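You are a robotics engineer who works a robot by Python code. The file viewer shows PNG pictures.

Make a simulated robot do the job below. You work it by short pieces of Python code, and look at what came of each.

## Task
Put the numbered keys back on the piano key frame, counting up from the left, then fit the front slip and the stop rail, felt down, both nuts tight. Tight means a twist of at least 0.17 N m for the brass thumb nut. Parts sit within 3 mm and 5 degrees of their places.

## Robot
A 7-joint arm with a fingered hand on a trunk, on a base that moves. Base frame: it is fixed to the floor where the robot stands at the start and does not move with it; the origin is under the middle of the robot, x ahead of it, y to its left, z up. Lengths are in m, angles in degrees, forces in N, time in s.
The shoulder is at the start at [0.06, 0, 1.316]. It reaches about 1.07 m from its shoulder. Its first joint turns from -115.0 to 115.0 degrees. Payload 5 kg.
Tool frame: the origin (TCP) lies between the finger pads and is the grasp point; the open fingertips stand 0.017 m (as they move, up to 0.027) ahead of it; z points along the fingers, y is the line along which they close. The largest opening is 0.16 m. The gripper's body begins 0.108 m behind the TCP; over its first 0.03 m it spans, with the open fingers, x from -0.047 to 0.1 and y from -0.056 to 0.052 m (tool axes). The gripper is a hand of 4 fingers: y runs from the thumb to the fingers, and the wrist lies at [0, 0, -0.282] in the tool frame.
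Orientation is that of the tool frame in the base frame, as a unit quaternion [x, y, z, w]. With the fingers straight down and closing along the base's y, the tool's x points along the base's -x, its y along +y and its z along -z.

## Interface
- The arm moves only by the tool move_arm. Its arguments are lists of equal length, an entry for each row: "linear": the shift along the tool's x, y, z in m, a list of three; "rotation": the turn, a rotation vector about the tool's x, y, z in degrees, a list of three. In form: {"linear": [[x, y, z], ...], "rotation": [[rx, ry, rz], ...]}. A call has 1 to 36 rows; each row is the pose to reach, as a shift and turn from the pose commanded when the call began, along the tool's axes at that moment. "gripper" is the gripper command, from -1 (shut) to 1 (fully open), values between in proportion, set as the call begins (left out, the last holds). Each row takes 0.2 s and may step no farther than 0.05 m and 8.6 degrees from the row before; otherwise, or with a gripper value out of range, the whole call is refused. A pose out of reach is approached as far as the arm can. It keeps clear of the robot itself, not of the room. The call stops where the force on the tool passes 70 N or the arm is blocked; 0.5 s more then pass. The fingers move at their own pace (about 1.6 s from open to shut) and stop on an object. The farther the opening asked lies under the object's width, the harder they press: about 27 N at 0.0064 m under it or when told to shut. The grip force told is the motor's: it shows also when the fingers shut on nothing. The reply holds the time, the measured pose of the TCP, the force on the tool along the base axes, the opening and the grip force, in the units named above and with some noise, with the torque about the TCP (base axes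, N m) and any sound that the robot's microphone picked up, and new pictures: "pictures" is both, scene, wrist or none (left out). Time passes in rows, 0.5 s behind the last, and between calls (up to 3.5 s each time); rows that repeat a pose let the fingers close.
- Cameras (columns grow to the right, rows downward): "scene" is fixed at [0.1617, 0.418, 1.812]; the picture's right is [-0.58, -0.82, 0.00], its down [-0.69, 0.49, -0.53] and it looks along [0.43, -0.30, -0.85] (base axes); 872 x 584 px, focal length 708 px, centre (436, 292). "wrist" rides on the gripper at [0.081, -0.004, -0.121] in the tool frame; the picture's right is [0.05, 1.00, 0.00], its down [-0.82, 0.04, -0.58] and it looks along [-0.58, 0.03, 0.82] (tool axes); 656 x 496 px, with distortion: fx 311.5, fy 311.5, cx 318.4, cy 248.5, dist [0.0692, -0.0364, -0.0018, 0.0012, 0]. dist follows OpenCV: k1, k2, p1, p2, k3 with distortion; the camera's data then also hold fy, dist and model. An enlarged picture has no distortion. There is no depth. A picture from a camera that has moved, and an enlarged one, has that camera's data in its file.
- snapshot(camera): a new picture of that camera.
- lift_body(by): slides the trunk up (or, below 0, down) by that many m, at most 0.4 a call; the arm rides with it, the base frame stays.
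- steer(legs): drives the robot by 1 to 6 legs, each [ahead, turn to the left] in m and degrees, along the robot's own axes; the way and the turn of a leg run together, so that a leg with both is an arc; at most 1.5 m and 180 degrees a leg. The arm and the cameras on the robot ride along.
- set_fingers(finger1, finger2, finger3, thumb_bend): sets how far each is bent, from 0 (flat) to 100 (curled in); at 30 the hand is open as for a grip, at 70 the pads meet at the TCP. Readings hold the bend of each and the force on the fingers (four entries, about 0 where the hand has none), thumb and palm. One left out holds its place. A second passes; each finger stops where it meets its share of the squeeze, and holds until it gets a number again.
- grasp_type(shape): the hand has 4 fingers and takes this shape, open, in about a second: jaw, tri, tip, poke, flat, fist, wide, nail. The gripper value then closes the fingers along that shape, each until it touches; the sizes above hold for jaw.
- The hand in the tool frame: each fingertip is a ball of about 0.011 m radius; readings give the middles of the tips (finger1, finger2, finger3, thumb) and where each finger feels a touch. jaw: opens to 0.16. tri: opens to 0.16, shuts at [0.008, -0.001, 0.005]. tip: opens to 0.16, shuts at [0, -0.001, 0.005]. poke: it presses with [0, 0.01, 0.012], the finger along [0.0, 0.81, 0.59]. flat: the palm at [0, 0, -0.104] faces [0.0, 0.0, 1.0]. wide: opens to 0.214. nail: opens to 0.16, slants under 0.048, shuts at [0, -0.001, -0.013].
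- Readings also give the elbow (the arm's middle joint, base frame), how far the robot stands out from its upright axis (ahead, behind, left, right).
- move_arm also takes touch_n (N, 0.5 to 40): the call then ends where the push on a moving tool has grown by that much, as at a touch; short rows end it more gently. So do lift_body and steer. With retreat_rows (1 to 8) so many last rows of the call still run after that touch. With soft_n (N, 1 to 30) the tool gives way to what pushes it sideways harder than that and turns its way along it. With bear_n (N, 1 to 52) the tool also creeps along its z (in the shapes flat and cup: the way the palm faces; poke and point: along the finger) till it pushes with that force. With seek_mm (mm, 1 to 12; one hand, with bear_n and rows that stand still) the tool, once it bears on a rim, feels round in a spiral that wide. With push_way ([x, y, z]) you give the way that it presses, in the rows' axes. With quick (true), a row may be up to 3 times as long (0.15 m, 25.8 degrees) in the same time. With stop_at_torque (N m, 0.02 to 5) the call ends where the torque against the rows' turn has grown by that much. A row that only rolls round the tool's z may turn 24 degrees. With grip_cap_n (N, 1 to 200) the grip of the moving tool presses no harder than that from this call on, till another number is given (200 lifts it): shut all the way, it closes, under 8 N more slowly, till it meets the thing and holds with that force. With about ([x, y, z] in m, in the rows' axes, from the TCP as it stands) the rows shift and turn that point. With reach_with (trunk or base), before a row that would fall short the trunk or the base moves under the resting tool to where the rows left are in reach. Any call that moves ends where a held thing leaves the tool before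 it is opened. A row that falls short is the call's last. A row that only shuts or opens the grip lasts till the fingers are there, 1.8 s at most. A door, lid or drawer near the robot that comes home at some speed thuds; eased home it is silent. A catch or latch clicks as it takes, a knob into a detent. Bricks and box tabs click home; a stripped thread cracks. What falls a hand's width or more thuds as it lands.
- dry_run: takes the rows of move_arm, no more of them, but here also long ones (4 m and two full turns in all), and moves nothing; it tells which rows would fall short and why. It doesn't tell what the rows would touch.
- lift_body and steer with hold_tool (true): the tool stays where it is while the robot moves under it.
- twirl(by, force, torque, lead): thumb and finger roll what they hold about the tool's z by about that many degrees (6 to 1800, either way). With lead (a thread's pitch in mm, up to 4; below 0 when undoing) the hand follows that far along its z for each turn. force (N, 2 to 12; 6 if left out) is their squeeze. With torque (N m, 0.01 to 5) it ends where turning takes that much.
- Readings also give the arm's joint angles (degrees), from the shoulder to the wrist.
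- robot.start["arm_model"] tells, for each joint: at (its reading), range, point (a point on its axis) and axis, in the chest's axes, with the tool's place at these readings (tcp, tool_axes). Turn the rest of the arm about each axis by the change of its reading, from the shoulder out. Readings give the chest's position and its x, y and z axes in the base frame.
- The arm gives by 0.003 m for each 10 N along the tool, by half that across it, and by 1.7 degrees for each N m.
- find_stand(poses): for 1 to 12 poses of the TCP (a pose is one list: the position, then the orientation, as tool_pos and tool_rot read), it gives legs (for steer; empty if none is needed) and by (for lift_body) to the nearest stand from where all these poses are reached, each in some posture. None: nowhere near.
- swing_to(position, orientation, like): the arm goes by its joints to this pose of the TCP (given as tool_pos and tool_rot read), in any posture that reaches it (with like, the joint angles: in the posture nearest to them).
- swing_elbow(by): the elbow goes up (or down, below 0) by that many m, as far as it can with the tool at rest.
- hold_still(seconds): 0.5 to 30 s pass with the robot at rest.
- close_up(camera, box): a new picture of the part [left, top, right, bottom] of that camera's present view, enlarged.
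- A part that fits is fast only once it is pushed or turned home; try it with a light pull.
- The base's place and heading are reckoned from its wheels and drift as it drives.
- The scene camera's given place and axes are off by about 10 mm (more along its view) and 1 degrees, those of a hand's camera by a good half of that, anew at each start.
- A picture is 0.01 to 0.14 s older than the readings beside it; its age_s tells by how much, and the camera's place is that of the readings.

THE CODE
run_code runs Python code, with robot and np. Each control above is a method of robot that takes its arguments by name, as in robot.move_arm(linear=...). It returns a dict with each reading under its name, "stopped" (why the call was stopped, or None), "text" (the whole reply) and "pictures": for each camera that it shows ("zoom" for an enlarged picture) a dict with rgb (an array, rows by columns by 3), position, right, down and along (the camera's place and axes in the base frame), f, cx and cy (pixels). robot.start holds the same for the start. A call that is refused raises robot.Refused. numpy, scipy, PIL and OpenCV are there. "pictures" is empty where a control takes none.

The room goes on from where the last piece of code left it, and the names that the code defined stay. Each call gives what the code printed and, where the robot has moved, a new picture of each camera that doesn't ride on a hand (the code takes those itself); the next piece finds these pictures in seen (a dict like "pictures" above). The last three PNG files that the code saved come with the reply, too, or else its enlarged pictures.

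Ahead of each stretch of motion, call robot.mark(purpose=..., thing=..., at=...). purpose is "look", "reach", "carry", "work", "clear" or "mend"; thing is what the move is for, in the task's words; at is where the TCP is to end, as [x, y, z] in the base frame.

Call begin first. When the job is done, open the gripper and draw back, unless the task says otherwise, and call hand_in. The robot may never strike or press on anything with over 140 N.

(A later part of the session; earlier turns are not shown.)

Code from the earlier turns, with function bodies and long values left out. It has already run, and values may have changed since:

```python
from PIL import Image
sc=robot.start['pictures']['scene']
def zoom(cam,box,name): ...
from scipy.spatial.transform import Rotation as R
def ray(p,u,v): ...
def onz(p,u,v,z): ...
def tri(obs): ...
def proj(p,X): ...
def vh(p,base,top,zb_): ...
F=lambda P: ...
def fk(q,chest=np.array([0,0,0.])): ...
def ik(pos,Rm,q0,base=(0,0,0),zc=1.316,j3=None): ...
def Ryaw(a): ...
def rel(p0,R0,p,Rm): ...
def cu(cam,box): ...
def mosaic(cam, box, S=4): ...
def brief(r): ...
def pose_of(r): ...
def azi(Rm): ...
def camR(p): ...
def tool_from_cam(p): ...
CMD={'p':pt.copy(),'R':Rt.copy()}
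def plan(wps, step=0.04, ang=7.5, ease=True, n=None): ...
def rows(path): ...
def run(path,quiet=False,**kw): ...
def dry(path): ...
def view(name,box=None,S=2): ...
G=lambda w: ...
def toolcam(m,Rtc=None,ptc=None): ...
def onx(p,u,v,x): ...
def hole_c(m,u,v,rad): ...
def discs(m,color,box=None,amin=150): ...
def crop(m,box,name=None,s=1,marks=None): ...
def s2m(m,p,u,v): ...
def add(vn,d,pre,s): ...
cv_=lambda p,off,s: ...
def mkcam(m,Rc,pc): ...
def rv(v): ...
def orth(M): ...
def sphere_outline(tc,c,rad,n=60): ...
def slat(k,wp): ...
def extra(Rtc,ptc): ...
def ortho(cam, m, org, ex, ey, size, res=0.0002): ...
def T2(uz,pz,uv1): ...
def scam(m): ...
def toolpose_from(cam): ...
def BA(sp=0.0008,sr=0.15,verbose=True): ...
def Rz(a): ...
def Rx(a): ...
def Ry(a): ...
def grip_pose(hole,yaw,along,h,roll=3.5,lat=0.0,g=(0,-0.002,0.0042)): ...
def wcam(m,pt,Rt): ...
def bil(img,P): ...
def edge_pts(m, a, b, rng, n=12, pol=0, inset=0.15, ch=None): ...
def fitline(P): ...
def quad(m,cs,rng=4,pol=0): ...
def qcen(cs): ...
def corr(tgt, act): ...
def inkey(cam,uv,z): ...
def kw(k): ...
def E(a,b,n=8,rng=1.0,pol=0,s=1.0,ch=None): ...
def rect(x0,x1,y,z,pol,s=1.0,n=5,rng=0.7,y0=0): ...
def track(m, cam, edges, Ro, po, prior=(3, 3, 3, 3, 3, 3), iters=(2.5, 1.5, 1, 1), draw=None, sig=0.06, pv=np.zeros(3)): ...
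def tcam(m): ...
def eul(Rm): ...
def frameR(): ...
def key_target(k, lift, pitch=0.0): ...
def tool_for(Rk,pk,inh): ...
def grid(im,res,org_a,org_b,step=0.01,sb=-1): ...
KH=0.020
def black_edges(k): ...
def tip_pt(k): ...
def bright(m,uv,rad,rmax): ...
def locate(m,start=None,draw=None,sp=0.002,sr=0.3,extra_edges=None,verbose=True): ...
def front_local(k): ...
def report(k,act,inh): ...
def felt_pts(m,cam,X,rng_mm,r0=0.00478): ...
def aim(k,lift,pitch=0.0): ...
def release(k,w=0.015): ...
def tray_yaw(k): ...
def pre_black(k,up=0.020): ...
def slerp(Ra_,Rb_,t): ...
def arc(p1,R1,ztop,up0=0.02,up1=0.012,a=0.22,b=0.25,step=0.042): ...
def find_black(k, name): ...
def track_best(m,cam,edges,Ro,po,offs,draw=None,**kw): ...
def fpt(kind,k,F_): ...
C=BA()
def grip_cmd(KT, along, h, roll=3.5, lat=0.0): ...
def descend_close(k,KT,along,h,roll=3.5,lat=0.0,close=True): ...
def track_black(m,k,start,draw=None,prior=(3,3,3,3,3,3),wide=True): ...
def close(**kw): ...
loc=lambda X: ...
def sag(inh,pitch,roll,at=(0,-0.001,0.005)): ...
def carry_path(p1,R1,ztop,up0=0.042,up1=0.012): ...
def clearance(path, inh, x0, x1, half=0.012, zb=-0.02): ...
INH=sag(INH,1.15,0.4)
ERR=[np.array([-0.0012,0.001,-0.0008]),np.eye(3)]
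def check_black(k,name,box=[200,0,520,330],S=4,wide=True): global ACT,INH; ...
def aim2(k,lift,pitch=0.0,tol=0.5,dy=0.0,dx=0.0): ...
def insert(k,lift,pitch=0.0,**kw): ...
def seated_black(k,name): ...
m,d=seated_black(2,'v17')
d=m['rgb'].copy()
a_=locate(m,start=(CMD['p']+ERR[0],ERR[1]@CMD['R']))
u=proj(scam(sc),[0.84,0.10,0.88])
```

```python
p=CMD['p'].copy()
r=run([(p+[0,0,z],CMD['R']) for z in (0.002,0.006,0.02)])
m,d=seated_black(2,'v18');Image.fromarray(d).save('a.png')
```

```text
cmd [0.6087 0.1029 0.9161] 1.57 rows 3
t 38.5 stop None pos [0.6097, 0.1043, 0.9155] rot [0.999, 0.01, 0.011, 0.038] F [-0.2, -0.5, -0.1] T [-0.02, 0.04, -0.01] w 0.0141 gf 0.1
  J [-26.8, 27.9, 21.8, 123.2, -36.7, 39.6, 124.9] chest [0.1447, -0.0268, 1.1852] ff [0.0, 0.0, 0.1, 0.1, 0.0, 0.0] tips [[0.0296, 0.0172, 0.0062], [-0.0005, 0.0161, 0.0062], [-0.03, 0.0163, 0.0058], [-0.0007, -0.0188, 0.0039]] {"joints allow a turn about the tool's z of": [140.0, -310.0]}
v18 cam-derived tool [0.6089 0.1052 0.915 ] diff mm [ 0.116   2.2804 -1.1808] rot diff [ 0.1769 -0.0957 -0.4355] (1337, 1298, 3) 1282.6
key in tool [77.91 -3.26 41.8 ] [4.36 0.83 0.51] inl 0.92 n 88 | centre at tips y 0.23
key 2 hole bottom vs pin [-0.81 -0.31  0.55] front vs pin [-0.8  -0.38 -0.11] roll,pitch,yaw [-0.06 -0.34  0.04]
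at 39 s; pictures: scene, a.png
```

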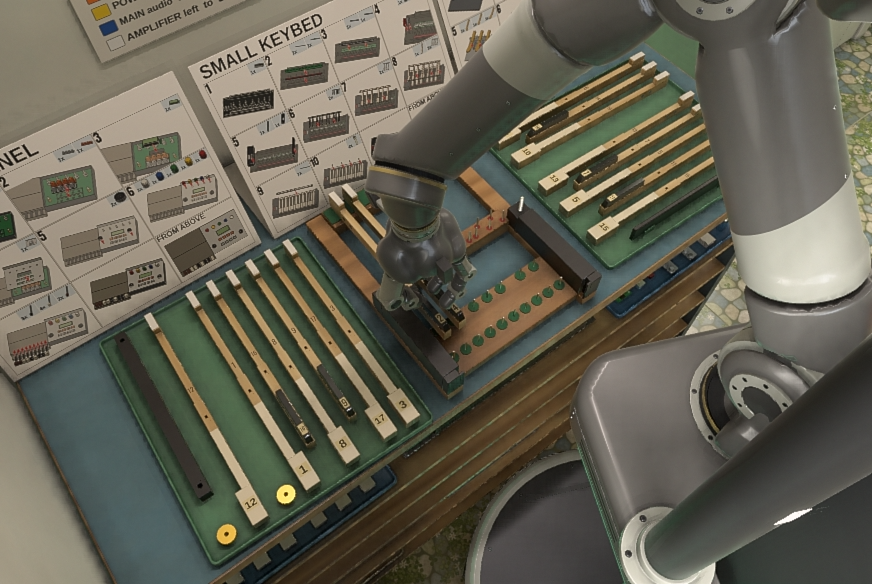

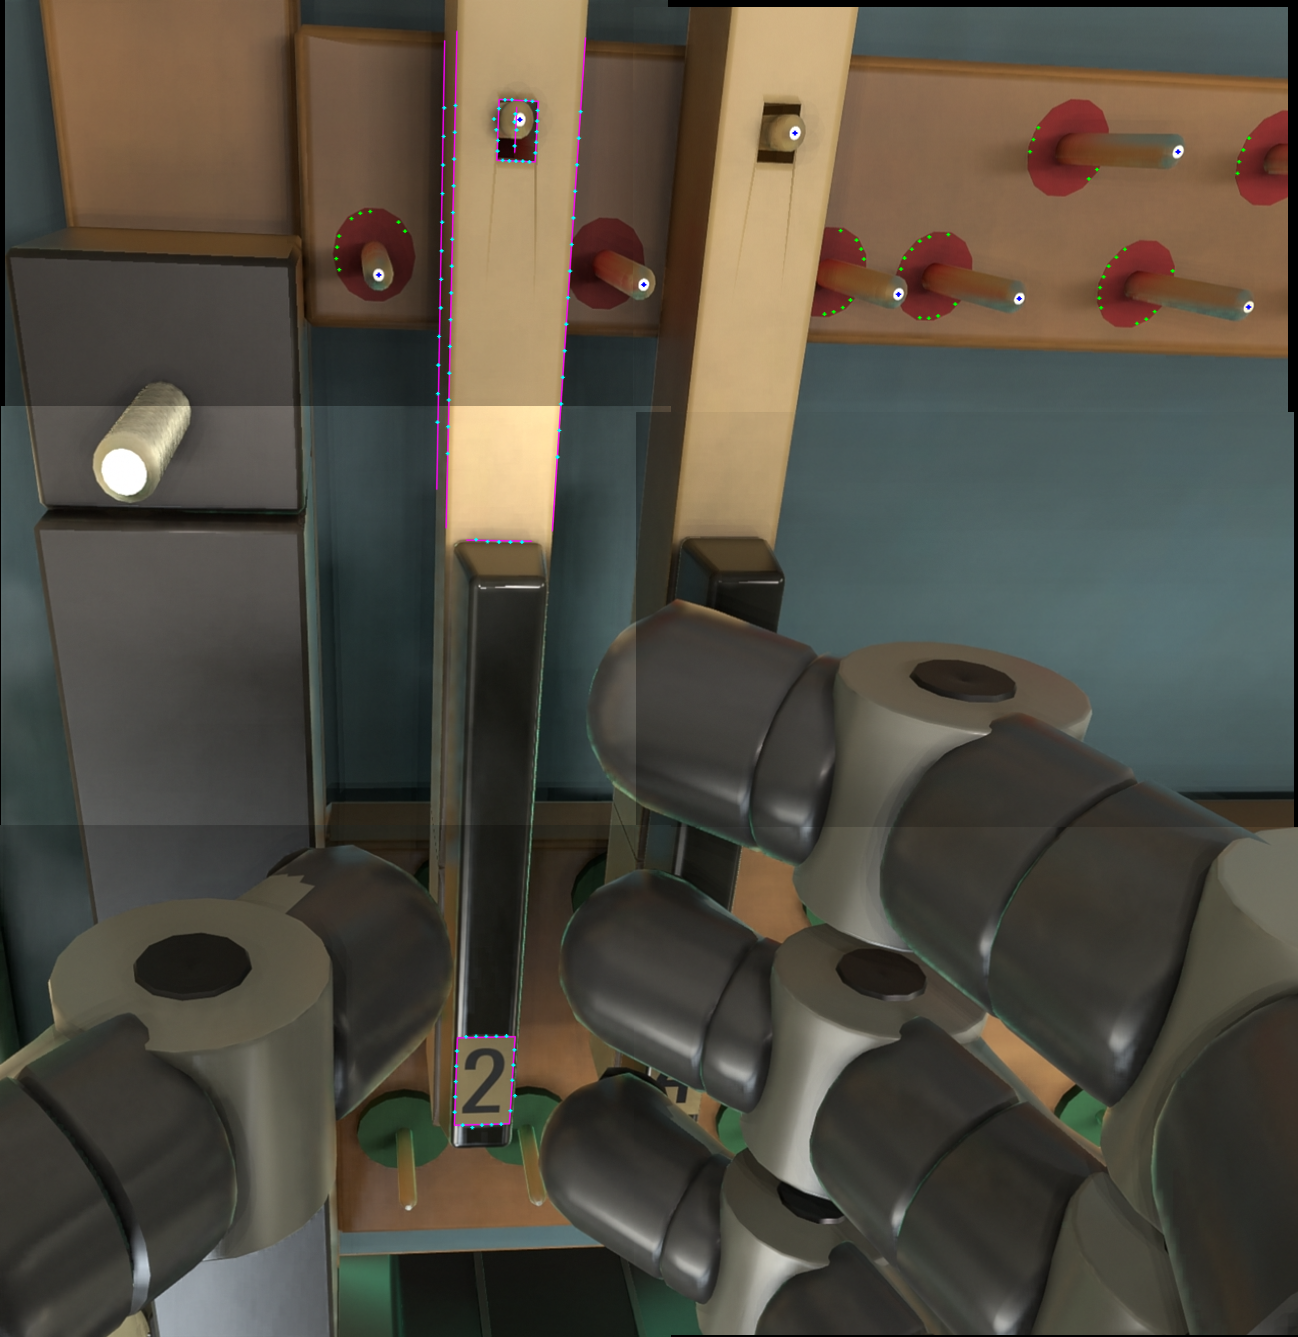

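```python
NV=[19]
def nv(): NV[0]+=1;return 'v%d'%NV[0]
def find_black(k):
    m=view(nv(),[240,0,400,330],S=4);d=m['rgb'].copy();tc=tcam(m)
    pt,Rt=tool_from_cam(m['raw']);pt=(pt+CMD['p'])/2;Rt=CMD['R']
    h=C['X'][('hole',k)];Rk=Rt.T@Rz(tray_yaw(k));pk=Rt.T@(h-pt)
    q=hole_c(m,*proj(tc,pk),75)
    if q is not None: pk=onz(tc,*q,pk[2])+Rk@[0,-0.0006,0]
    K=track_black(m,k,(Rk,pk),draw=d,prior=(0.4,0.3,2,3,3,3));return m,d,K
LAST={}
_tb=track_best
def track_best(*a,**k):
    o=_tb(*a,**k);LAST.update(o[2]);return o
def good(n=70): assert LAST['inl']*LAST['n']>=n,LAST
def fetch_black(k,up0=0.01):
    global INH,ERR
    p1,R1=pre_black(k);p1=p1-([0,0.002,0] if p1[1]>0 else [0,0.0,0])
    robot.mark(purpose='reach',thing='key %d'%k,at=[float(x) for x in p1-[0,0,0.02]])
    run(arc(p1,R1,0.945,up0=up0))
    m,d0,K=find_black(k);Image.fromarray(d0).save('a.png');good()
    K,r=descend_close(k,K,-0.079,0.0123-0.0035);assert r['stopped'] is None
    m=view(nv(),[240,0,400,330],S=4);d1=m['rgb'].copy();K=track_black(m,k,K,draw=d1);Image.fromarray(np.hstack([d0,d1])).save('a.png');good()
    yc=(K[1]+K[0]@[-K[1][0],0,K[1][2]-0.0049])[1];assert abs(yc+0.001)<0.0009,yc
    r=close()
    m=view(nv(),[240,0,400,330],S=4);K=track_black(m,k,K);good(65)
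    INH=sag(K,0.8,0.55);ERR=[np.array([-0.0003,0.0013,-0.0012]),np.eye(3)]
    ph,Rh=aim(k,0.0285)
    path=carry_path(ph,Rh,0.958);assert clearance(path,INH,-0.135,0.185,0.007)>0.008
    robot.mark(purpose='carry',thing='key %d'%k,at=[float(x) for x in ph-[0,0,0.025]])
    run(path)
    m,d=check_black(k,nv());Image.fromarray(d).save('b.png')
fetch_black(7)
```

```text
cmd [ 0.6732 -0.3161  0.8794] -90.3 rows 16
t 42.2 stop None pos [0.6741, -0.3157, 0.8806] rot [-0.706, 0.708, 0.021, -0.02] F [-1.1, -1.0, -0.3] T [-0.01, 0.02, 0.01] w 0.015 gf 0.1
  J [6.0, 41.8, 0.2, 100.5, -15.0, 47.5, 141.3] chest [0.1442, -0.0271, 1.1847] ff [0.0, 0.0, 0.0, 0.0, 0.0, 0.1] tips [[0.0296, 0.0172, 0.0062], [-0.0002, 0.0177, 0.0059], [-0.0299, 0.016, 0.0054], [-0.0007, -0.0188, 0.0039]] {"joints allow a turn about the tool's z of": [110.0, -340.0]}
v20 cam-derived tool [ 0.6749 -0.316   0.8796] diff mm [1.74   0.0717 0.1841] rot diff [ 0.1423 -0.0737  0.2452] (1320, 662, 3) 1265.0
key in tool [79.72 -3.49 33.6 ] [ 3.4  -0.39  0.07] inl 0.96 n 84 | centre at tips y -1.69
shift [  0.6001  -0.7258 -20.0008]
cmd [ 0.6738 -0.3168  0.8594] -90.21 rows 3
t 43.6 stop None pos [0.6742, -0.3159, 0.8601] rot [-0.706, 0.708, 0.02, -0.021] F [0.3, 0.6, -0.1] T [-0.01, 0.0, 0.05] w 0.0147 gf 0.1
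  J [5.8, 44.0, -0.1, 100.1, -14.2, 45.2, 141.9] chest [0.1443, -0.0271, 1.1847] ff [0.1, 0.0, 0.0, 0.1, 0.2, 0.1] tips [[0.0296, 0.0172, 0.0062], [-0.0002, 0.0177, 0.0059], [-0.0299, 0.016, 0.0054], [-0.0002, -0.0182, 0.0029]] {"joints allow a turn about the tool's z of": [110.0, -340.0]}
v21 cam-derived tool [ 0.6759 -0.3167  0.8589] diff mm [ 2.0822  0.1015 -0.5019] rot diff [ 0.0372 -0.286   0.0141] (1320, 662, 3) 1265.0
key in tool [79.25 -1.09 13.16] [ 3.39 -0.09  0.03] inl 0.92 n 87 | centre at tips y -0.55
cmd [ 0.6738 -0.3168  0.8594] -90.21 rows 1
t 44.7 stop None pos [0.6758, -0.3163, 0.8589] rot [-0.706, 0.708, 0.021, -0.021] F [0.0, -0.4, -0.1] T [0.01, 0.01, -0.03] w 0.0065 gf 26.8
  J [5.8, 44.1, -0.1, 100.1, -14.2, 45.2, 141.9] chest [0.1445, -0.0272, 1.1847] ff [6.1, 7.6, 5.9, 0.1, 19.4, 0.0] tips [[0.0297, 0.0136, 0.0058], [-0.0005, 0.0127, 0.0058], [-0.03, 0.0115, 0.0062], [-0.0009, -0.0151, 0.0045]] {'mean force': [-0.33, 0.22, 0.31], 'touch': [[0.0296, 0.0035, 0.0057], [-0.0003, 0.004, 0.0058], [-0.0301, 0.0035, 0.0056], [-0.0002, -0.0055, 0.0052]], "joints allow a turn about the tool's z of": [110.0, -340.0]}
v22 cam-derived tool [ 0.6759 -0.3167  0.8585] diff mm [ 2.0988  0.1301 -0.9758] rot diff [ 0.0504 -0.2431  0.0092] (1320, 662, 3) 1265.0
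key in tool [79.3  -1.36 12.48] [ 4.72  0.05 -0.33] inl 0.91 n 87 | centre at tips y -1.19
stud gap 15.6 mm, board gap 62 mm
cmd [0.6111 0.0326 0.9174] 1.99 rows 17
t 48.6 stop None pos [0.6122, 0.0354, 0.916] rot [0.999, 0.017, 0.008, 0.046] F [-0.8, -0.2, -0.6] T [0.03, 0.06, -0.02] w 0.0061 gf 27.3
  J [-20.1, 26.0, 19.6, 126.3, -36.1, 37.6, 116.7] chest [0.1443, -0.0268, 1.1867] ff [7.7, 9.0, 7.9, 0.0, 24.0, 0.0] tips [[0.0297, 0.0136, 0.0058], [-0.0005, 0.0127, 0.0058], [-0.03, 0.0115, 0.0062], [0.0002, -0.014, 0.0032]] {'touch': [[0.0299, 0.004, 0.006], [-0.0001, 0.0038, 0.0058], [-0.0302, 0.0034, 0.0064], [-0.0006, -0.0047, 0.005]], "joints allow a turn about the tool's z of": [170.0, -310.0]}
v23 cam-derived tool [0.6114 0.0366 0.9164] diff mm [ 0.2324  3.9516 -0.9951] rot diff [-0.0354  0.2079 -0.0037] (1337, 1298, 3) 1282.6
locate: tips 9 felts 4 tip rms 0.14 felt mean,rms 0.04 0.44 d [-0.01  0.08 -0.03] [-0.1   1.18  0.36] sd [0.07 0.12 0.02] [0.08 0.06 0.18]
key in tool [79.19 -1.45 13.26] [ 5.09  0.65 -0.21] inl 0.97 n 89 | centre at tips y -1.00
err [-0.3958  2.4773 -0.8421] [-0.007   0.0796 -0.0266]
key 7 hole bottom vs pin [-0.04  1.03 29.07] front vs pin [-0.04  0.95 28.84] roll,pitch,yaw [-0.19 -0.12  0.04]
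at 49 s; pictures: scene, a.png, b.png
```

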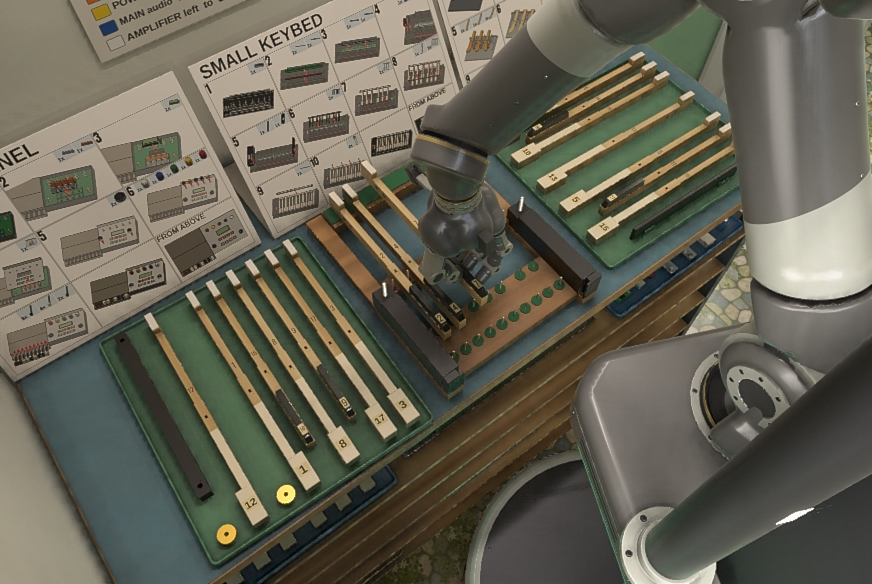

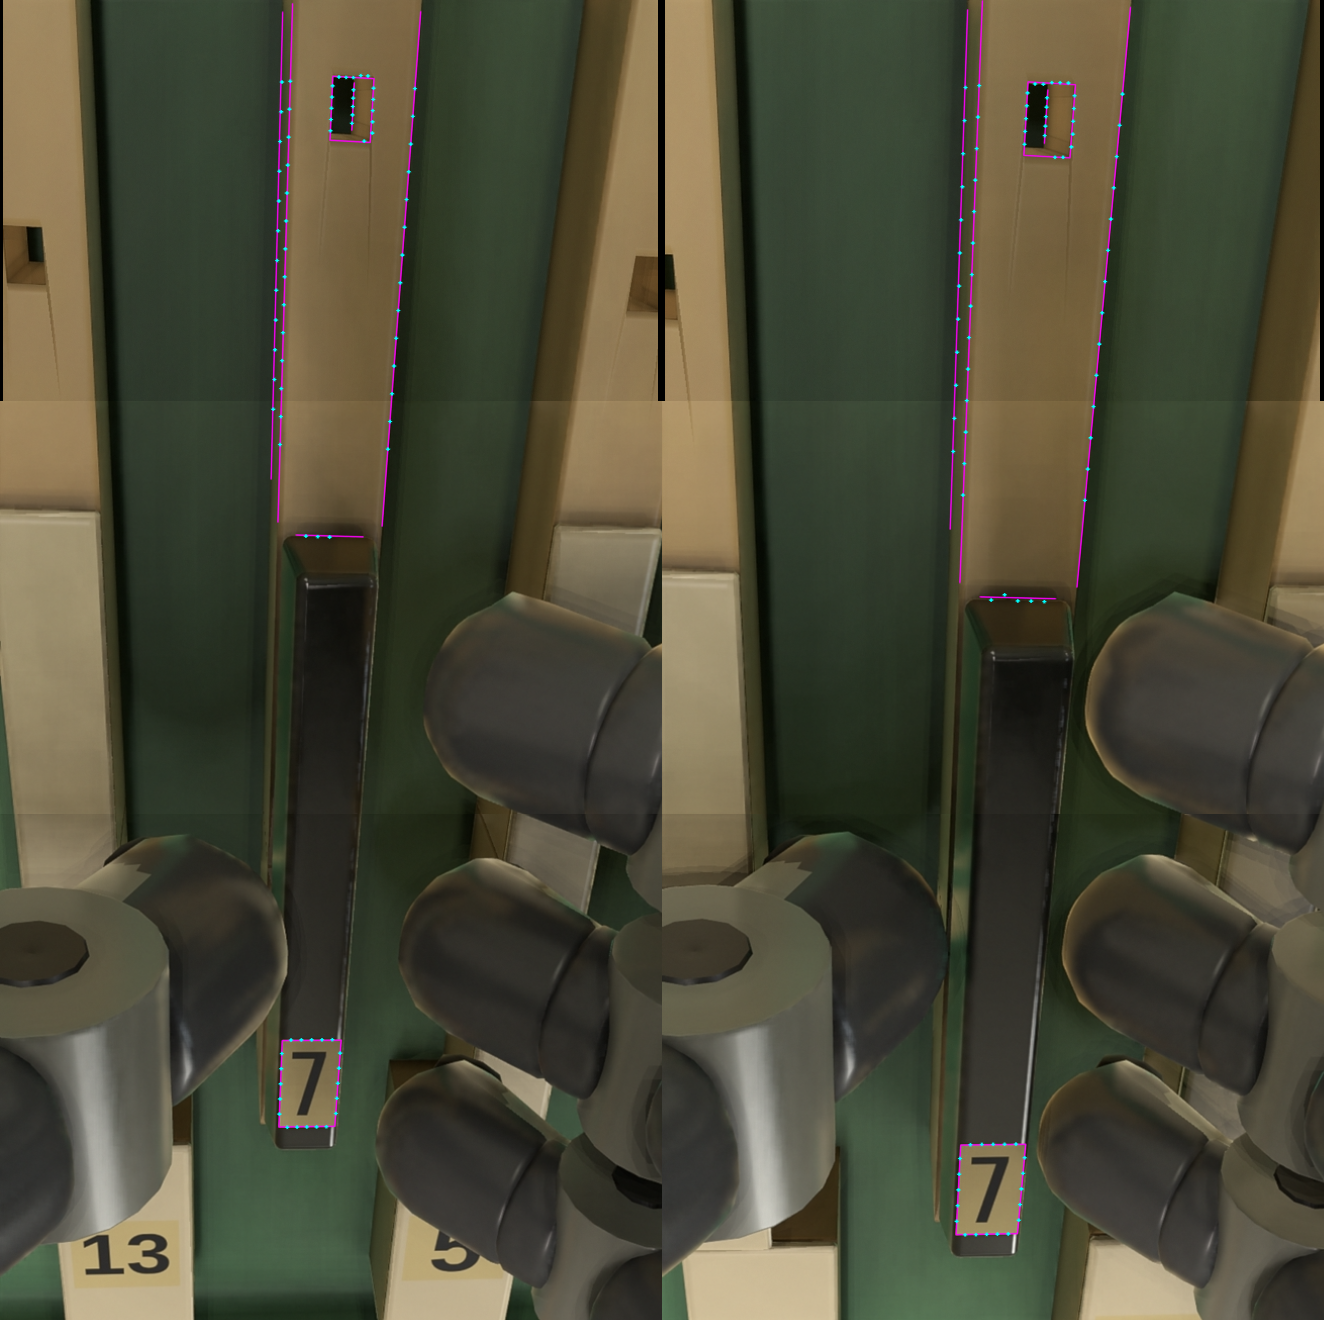

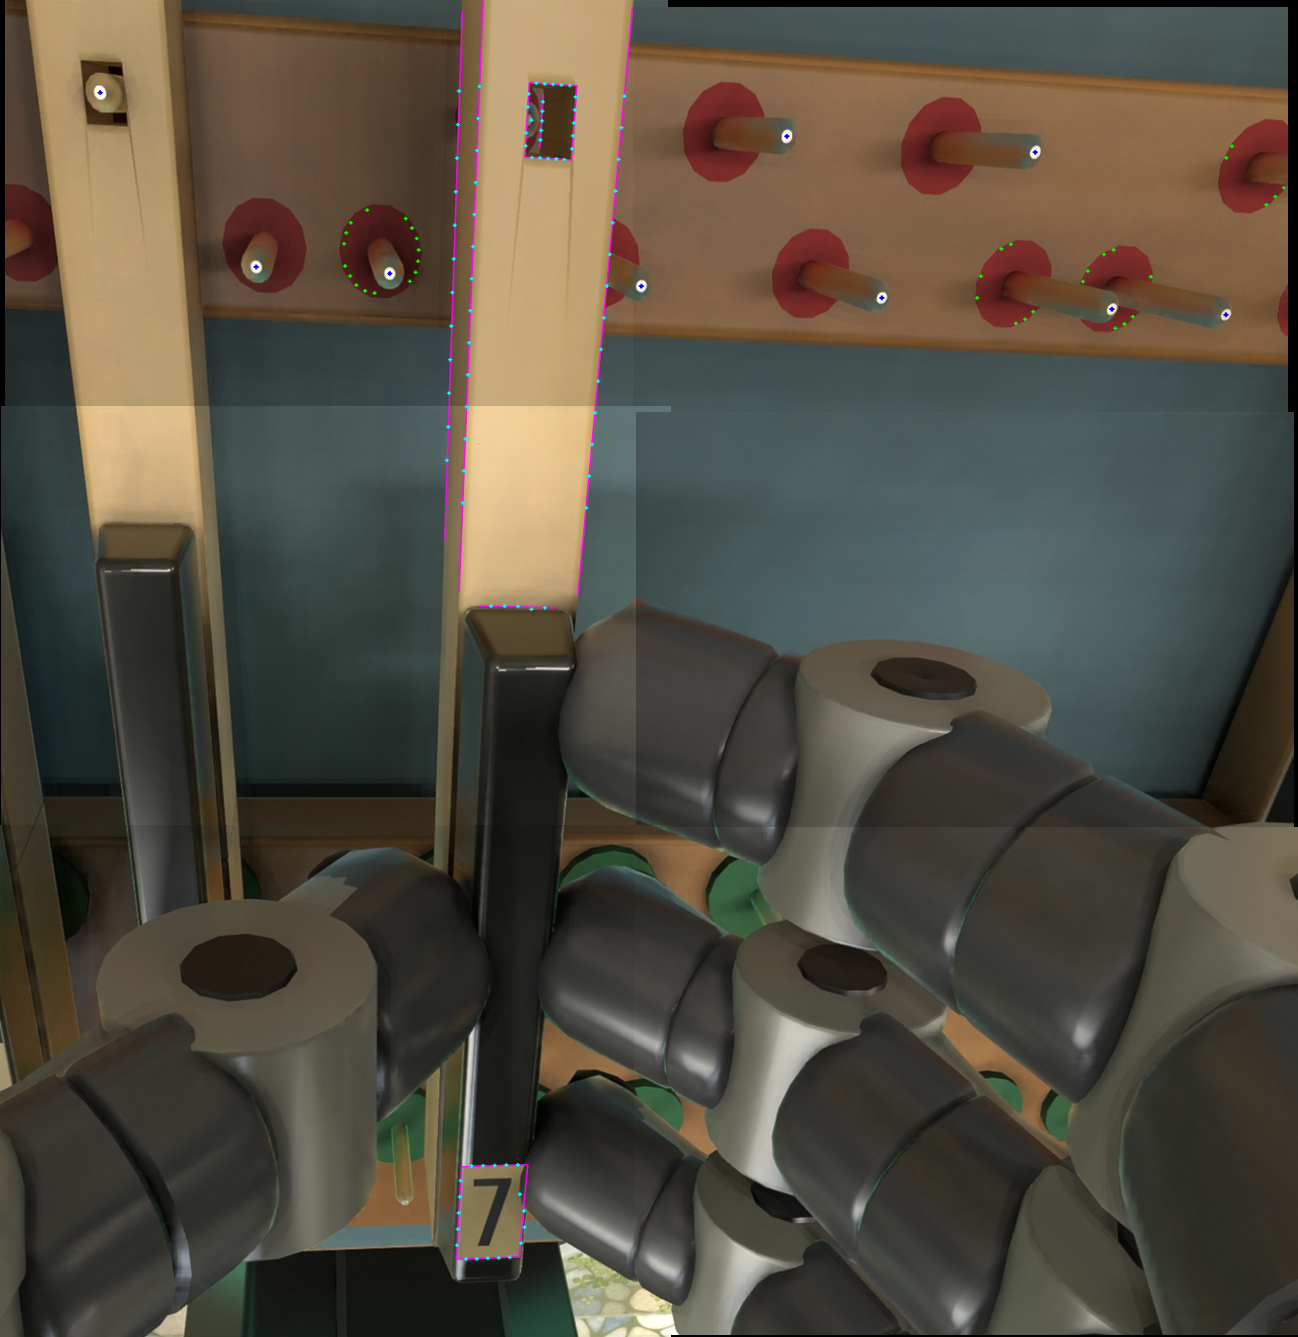

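```python
REP={}
def report(k,act,inh):
    Rk=act[1]@inh[0];pk=act[0]+act[1]@inh[1];Rf=frameR()
    b=Rf.T@(pk+Rk@[0,0,-KH]-fpt('red',k,C['F']));f=Rf.T@(pk+Rk@front_local(k)-fpt('grn',k,C['F']));f[2]+=C['F'][10]
    REP.update(b=b*1e3,f=f*1e3,e=eul(Rf.T@Rk))
    print('>>> key',k,'hole bottom vs pin',(b*1e3).round(2),'front vs pin',(f*1e3).round(2),'roll,pitch,yaw',eul(Rf.T@Rk).round(2))
def place_black(k,lift,w=0.0145):
    r=insert(k,lift,dy=-0.0001);assert r['stopped'] is None
    m,d=check_black(k,nv(),wide=False);Image.fromarray(d).save('a.png')
    assert abs(REP['b'][2]-lift*1e3)<1.6 and abs(REP['f'][2]-lift*1e3)<1.9 and abs(REP['f'][1])<0.9
    r=release(k,w)
r=place_black(7,0.001)
m,d=seated_black(7,nv());Image.fromarray(d).save('a.png')
```

```text
cmd [0.6112 0.0315 0.8893] 1.95 rows 5
t 50.4 stop None pos [0.613, 0.0327, 0.8894] rot [0.999, 0.016, 0.008, 0.045] F [1.7, 1.2, -0.8] T [0.0, 0.07, -0.02] w 0.0061 gf 27.0
  J [-20.7, 29.7, 18.6, 126.2, -39.2, 33.9, 121.3] chest [0.1445, -0.0267, 1.1862] ff [7.7, 8.7, 7.4, 0.1, 25.0, 0.0] tips [[0.0301, 0.0116, 0.0052], [-0.0005, 0.0127, 0.0058], [-0.03, 0.0115, 0.0062], [0.0002, -0.014, 0.0032]] {'touch': [[0.0298, 0.0047, 0.0053], [0.0, 0.0035, 0.006], [-0.03, 0.0043, 0.0052], [0.0002, -0.0063, 0.0046]], "joints allow a turn about the tool's z of": [170.0, -310.0]}
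v24 cam-derived tool [0.6115 0.0339 0.8878] diff mm [ 0.28    2.3514 -1.504 ] rot diff [ 0.2007  0.1314 -0.0343] (1337, 1298, 3) 1282.6
locate: tips 9 felts 2 tip rms 0.1 felt mean,rms -0.07 0.26 d [ 0.02 -0.    0.03] [ 0.72 -0.58 -0.03] sd [0.1  0.16 0.03] [0.03 0.04 0.21]
key in tool [79.21 -1.6  13.34] [ 5.73  0.68 -0.18] inl 0.96 n 85 | centre at tips y -1.01
err [ 0.3237  1.8989 -0.872 ] [ 0.014   0.0793 -0.0015]
>>> key 7 hole bottom vs pin [ 0.73 -0.33  0.88] front vs pin [ 0.73 -0.42  0.71] roll,pitch,yaw [ 0.47 -0.09  0.05]
cmd [0.6112 0.0315 0.8893] 1.95 rows 1
t 51.3 stop None pos [0.6128, 0.0322, 0.8895] rot [0.999, 0.016, 0.009, 0.046] F [-0.2, 0.5, 0.5] T [0.02, -0.01, -0.01] w 0.0126 gf 0.1
  J [-20.8, 29.6, 18.5, 126.3, -39.3, 33.8, 121.5] chest [0.1445, -0.0268, 1.1862] ff [0.0, 0.0, 0.0, 0.0, 0.1, 0.0] tips [[0.0295, 0.0158, 0.0057], [0.0006, 0.016, 0.0059], [-0.0293, 0.0155, 0.0052], [0.0007, -0.019, 0.0038]] {'mean force': [0.12, 0.85, -0.12], "joints allow a turn about the tool's z of": [170.0, -310.0]}
v25 cam-derived tool [0.6113 0.0334 0.8879] diff mm [ 0.085   1.8927 -1.4295] rot diff [ 0.1566  0.0311 -0.0594] (1337, 1298, 3) 1282.6
key in tool [79.01 -2.47 14.4 ] [ 5.21  0.89 -0.03] inl 0.97 n 88 | centre at tips y -1.64
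>>> key 7 hole bottom vs pin [ 0.34 -0.23  0.02] front vs pin [ 0.34 -0.54  0.13] roll,pitch,yaw [-0.09  0.06  0.16]
at 51 s; pictures: scene, a.png
```

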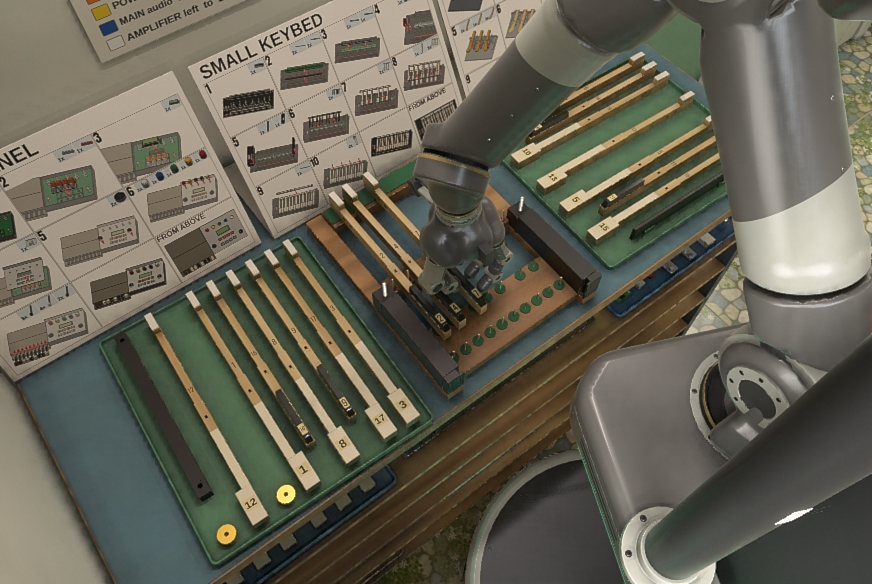

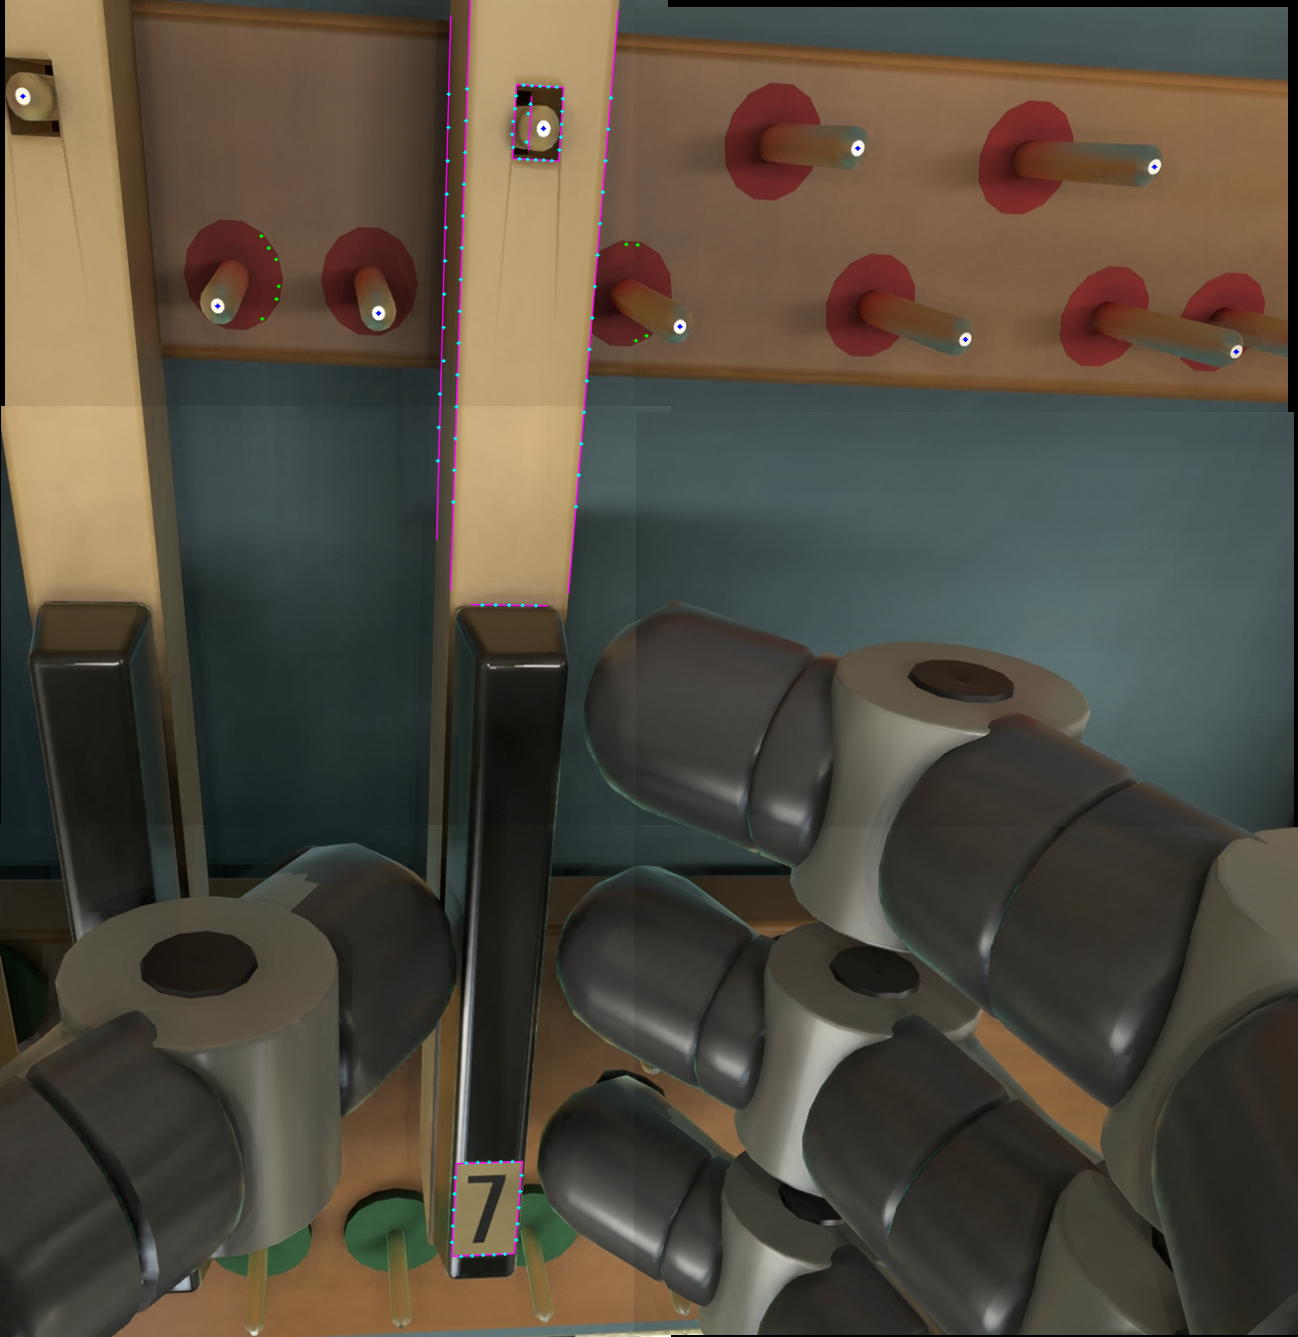

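```python
_aim=aim
fetch_black(9,up0=0.028)
```

```text
cmd [0.589  0.2809 0.8794] -0.42 rows 10
t 53.8 stop None pos [0.5882, 0.2837, 0.8787] rot [0.999, -0.004, 0.001, 0.032] F [-0.4, -0.1, -0.4] T [0.03, 0.0, -0.01] w 0.0142 gf 0.2
  J [-46.9, 40.9, 22.0, 107.5, -39.3, 46.0, 142.2] chest [0.1438, -0.0272, 1.1867] ff [0.0, 0.1, 0.0, 0.0, 0.1, 0.0] tips [[0.0295, 0.0181, 0.0058], [0.0, 0.0179, 0.0073], [-0.0299, 0.0173, 0.0074], [-0.0001, -0.0198, 0.0043]] {"joints allow a turn about the tool's z of": [90.0, -330.0]}
v26 cam-derived tool [0.5868 0.284  0.8768] diff mm [-2.2267  3.1455 -2.6465] rot diff [-0.2254 -0.0626  0.0957] (1320, 662, 3) 1265.0
key in tool [80.24 -0.91 32.18] [ 3.88 -0.1   0.17] inl 0.92 n 90 | centre at tips y 1.17
shift [  1.2235  -2.0026 -18.4196]
cmd [0.5902 0.2789 0.861 ] -0.25 rows 3
t 55.0 stop None pos [0.5907, 0.2819, 0.8594] rot [0.999, -0.004, 0.001, 0.032] F [-0.4, 0.4, -0.1] T [-0.02, 0.01, 0.02] w 0.0142 gf 0.1
  J [-47.4, 42.8, 20.9, 107.2, -39.6, 44.0, 143.1] chest [0.1439, -0.0272, 1.1867] ff [0.0, 0.1, 0.0, 0.0, 0.0, 0.1] tips [[0.0295, 0.0181, 0.0058], [0.0, 0.0179, 0.0073], [-0.0299, 0.0173, 0.0074], [-0.0001, -0.0198, 0.0043]] {"joints allow a turn about the tool's z of": [100.0, -330.0]}
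v27 cam-derived tool [0.5911 0.2825 0.8598] diff mm [ 0.901   3.6472 -1.1877] rot diff [-0.1588 -0.0969 -0.19  ] (1320, 662, 3) 1265.0
key in tool [77.82 -2.32 14.49] [ 3.74 -0.03  0.13] inl 0.98 n 90 | centre at tips y -1.53
cmd [0.5902 0.2789 0.861 ] -0.25 rows 1
t 55.9 stop None pos [0.5908, 0.2819, 0.8597] rot [0.999, -0.004, 0.001, 0.032] F [0.1, -0.9, 0.4] T [-0.02, 0.0, 0.02] w 0.004 gf 26.9
  J [-47.4, 42.7, 20.9, 107.3, -39.6, 43.9, 143.2] chest [0.1439, -0.0271, 1.1867] ff [2.5, 2.6, 3.1, 0.1, 8.5, 0.0] tips [[0.0306, 0.0115, 0.0074], [-0.0004, 0.0122, 0.0076], [-0.0295, 0.0124, 0.0056], [0.0002, -0.0155, 0.0038]] {'mean force': [0.11, 0.18, 0.35], 'touch': [[0.0294, 0.0031, 0.0066], [-0.0002, 0.0026, 0.0078], [-0.0293, 0.0023, 0.0072], [-0.0001, -0.0065, 0.0058]], "joints allow a turn about the tool's z of": [100.0, -330.0]}
v28 cam-derived tool [0.5912 0.2826 0.8601] diff mm [ 0.9791  3.7197 -0.9464] rot diff [-0.1452 -0.1365 -0.2212] (1320, 662, 3) 1265.0
key in tool [77.71 -2.16 14.91] [ 3.86  0.07 -0.43] inl 0.98 n 90 | centre at tips y -2.07
stud gap 13.4 mm, board gap 36 mm
cmd [0.6135 0.0047 0.9198] 2.1 rows 11
t 58.6 stop None pos [0.6139, 0.006, 0.9218] rot [0.999, 0.016, 0.007, 0.037] F [0.5, 0.3, -0.6] T [-0.01, 0.1, 0.0] w 0.0039 gf 27.1
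  J [-14.9, 24.9, 20.4, 127.0, -34.4, 37.0, 111.1] chest [0.1438, -0.0273, 1.1867] ff [8.0, 7.9, 8.8, 0.0, 24.6, 0.0] tips [[0.0297, 0.013, 0.0055], [-0.0004, 0.0122, 0.0076], [-0.0297, 0.0116, 0.0065], [-0.0001, -0.0153, 0.0038]] {'touch': [[0.0299, 0.0049, 0.006], [-0.0001, 0.0037, 0.0067], [-0.0298, 0.0036, 0.0059], [-0.0005, -0.0069, 0.0045]], "joints allow a turn about the tool's z of": [180.0, -300.0]}
v29 cam-derived tool [0.6136 0.0061 0.9205] diff mm [0.0693 1.3507 0.7288] rot diff [ 0.0244  0.2189 -0.1529] (1337, 1298, 3) 1282.6
locate: tips 9 felts 8 tip rms 0.21 felt mean,rms -0.0 0.45 d [-0.04  0.12 -0.18] [-0.04  0.22  1.62] sd [0.05 0.1  0.02] [0.08 0.05 0.15]
key in tool [77.81 -0.71 14.95] [ 5.71  0.41 -1.21] inl 0.96 n 90 | centre at tips y -1.35
err [-0.3441  1.5192  0.4173] [-0.0419  0.1225 -0.1806]
>>> key 9 hole bottom vs pin [ 0.32 -1.14 31.1 ] front vs pin [ 0.34  0.75 30.34] roll,pitch,yaw [ 1.27 -0.4  -0.98]
at 59 s; pictures: scene, a.png, b.png
```

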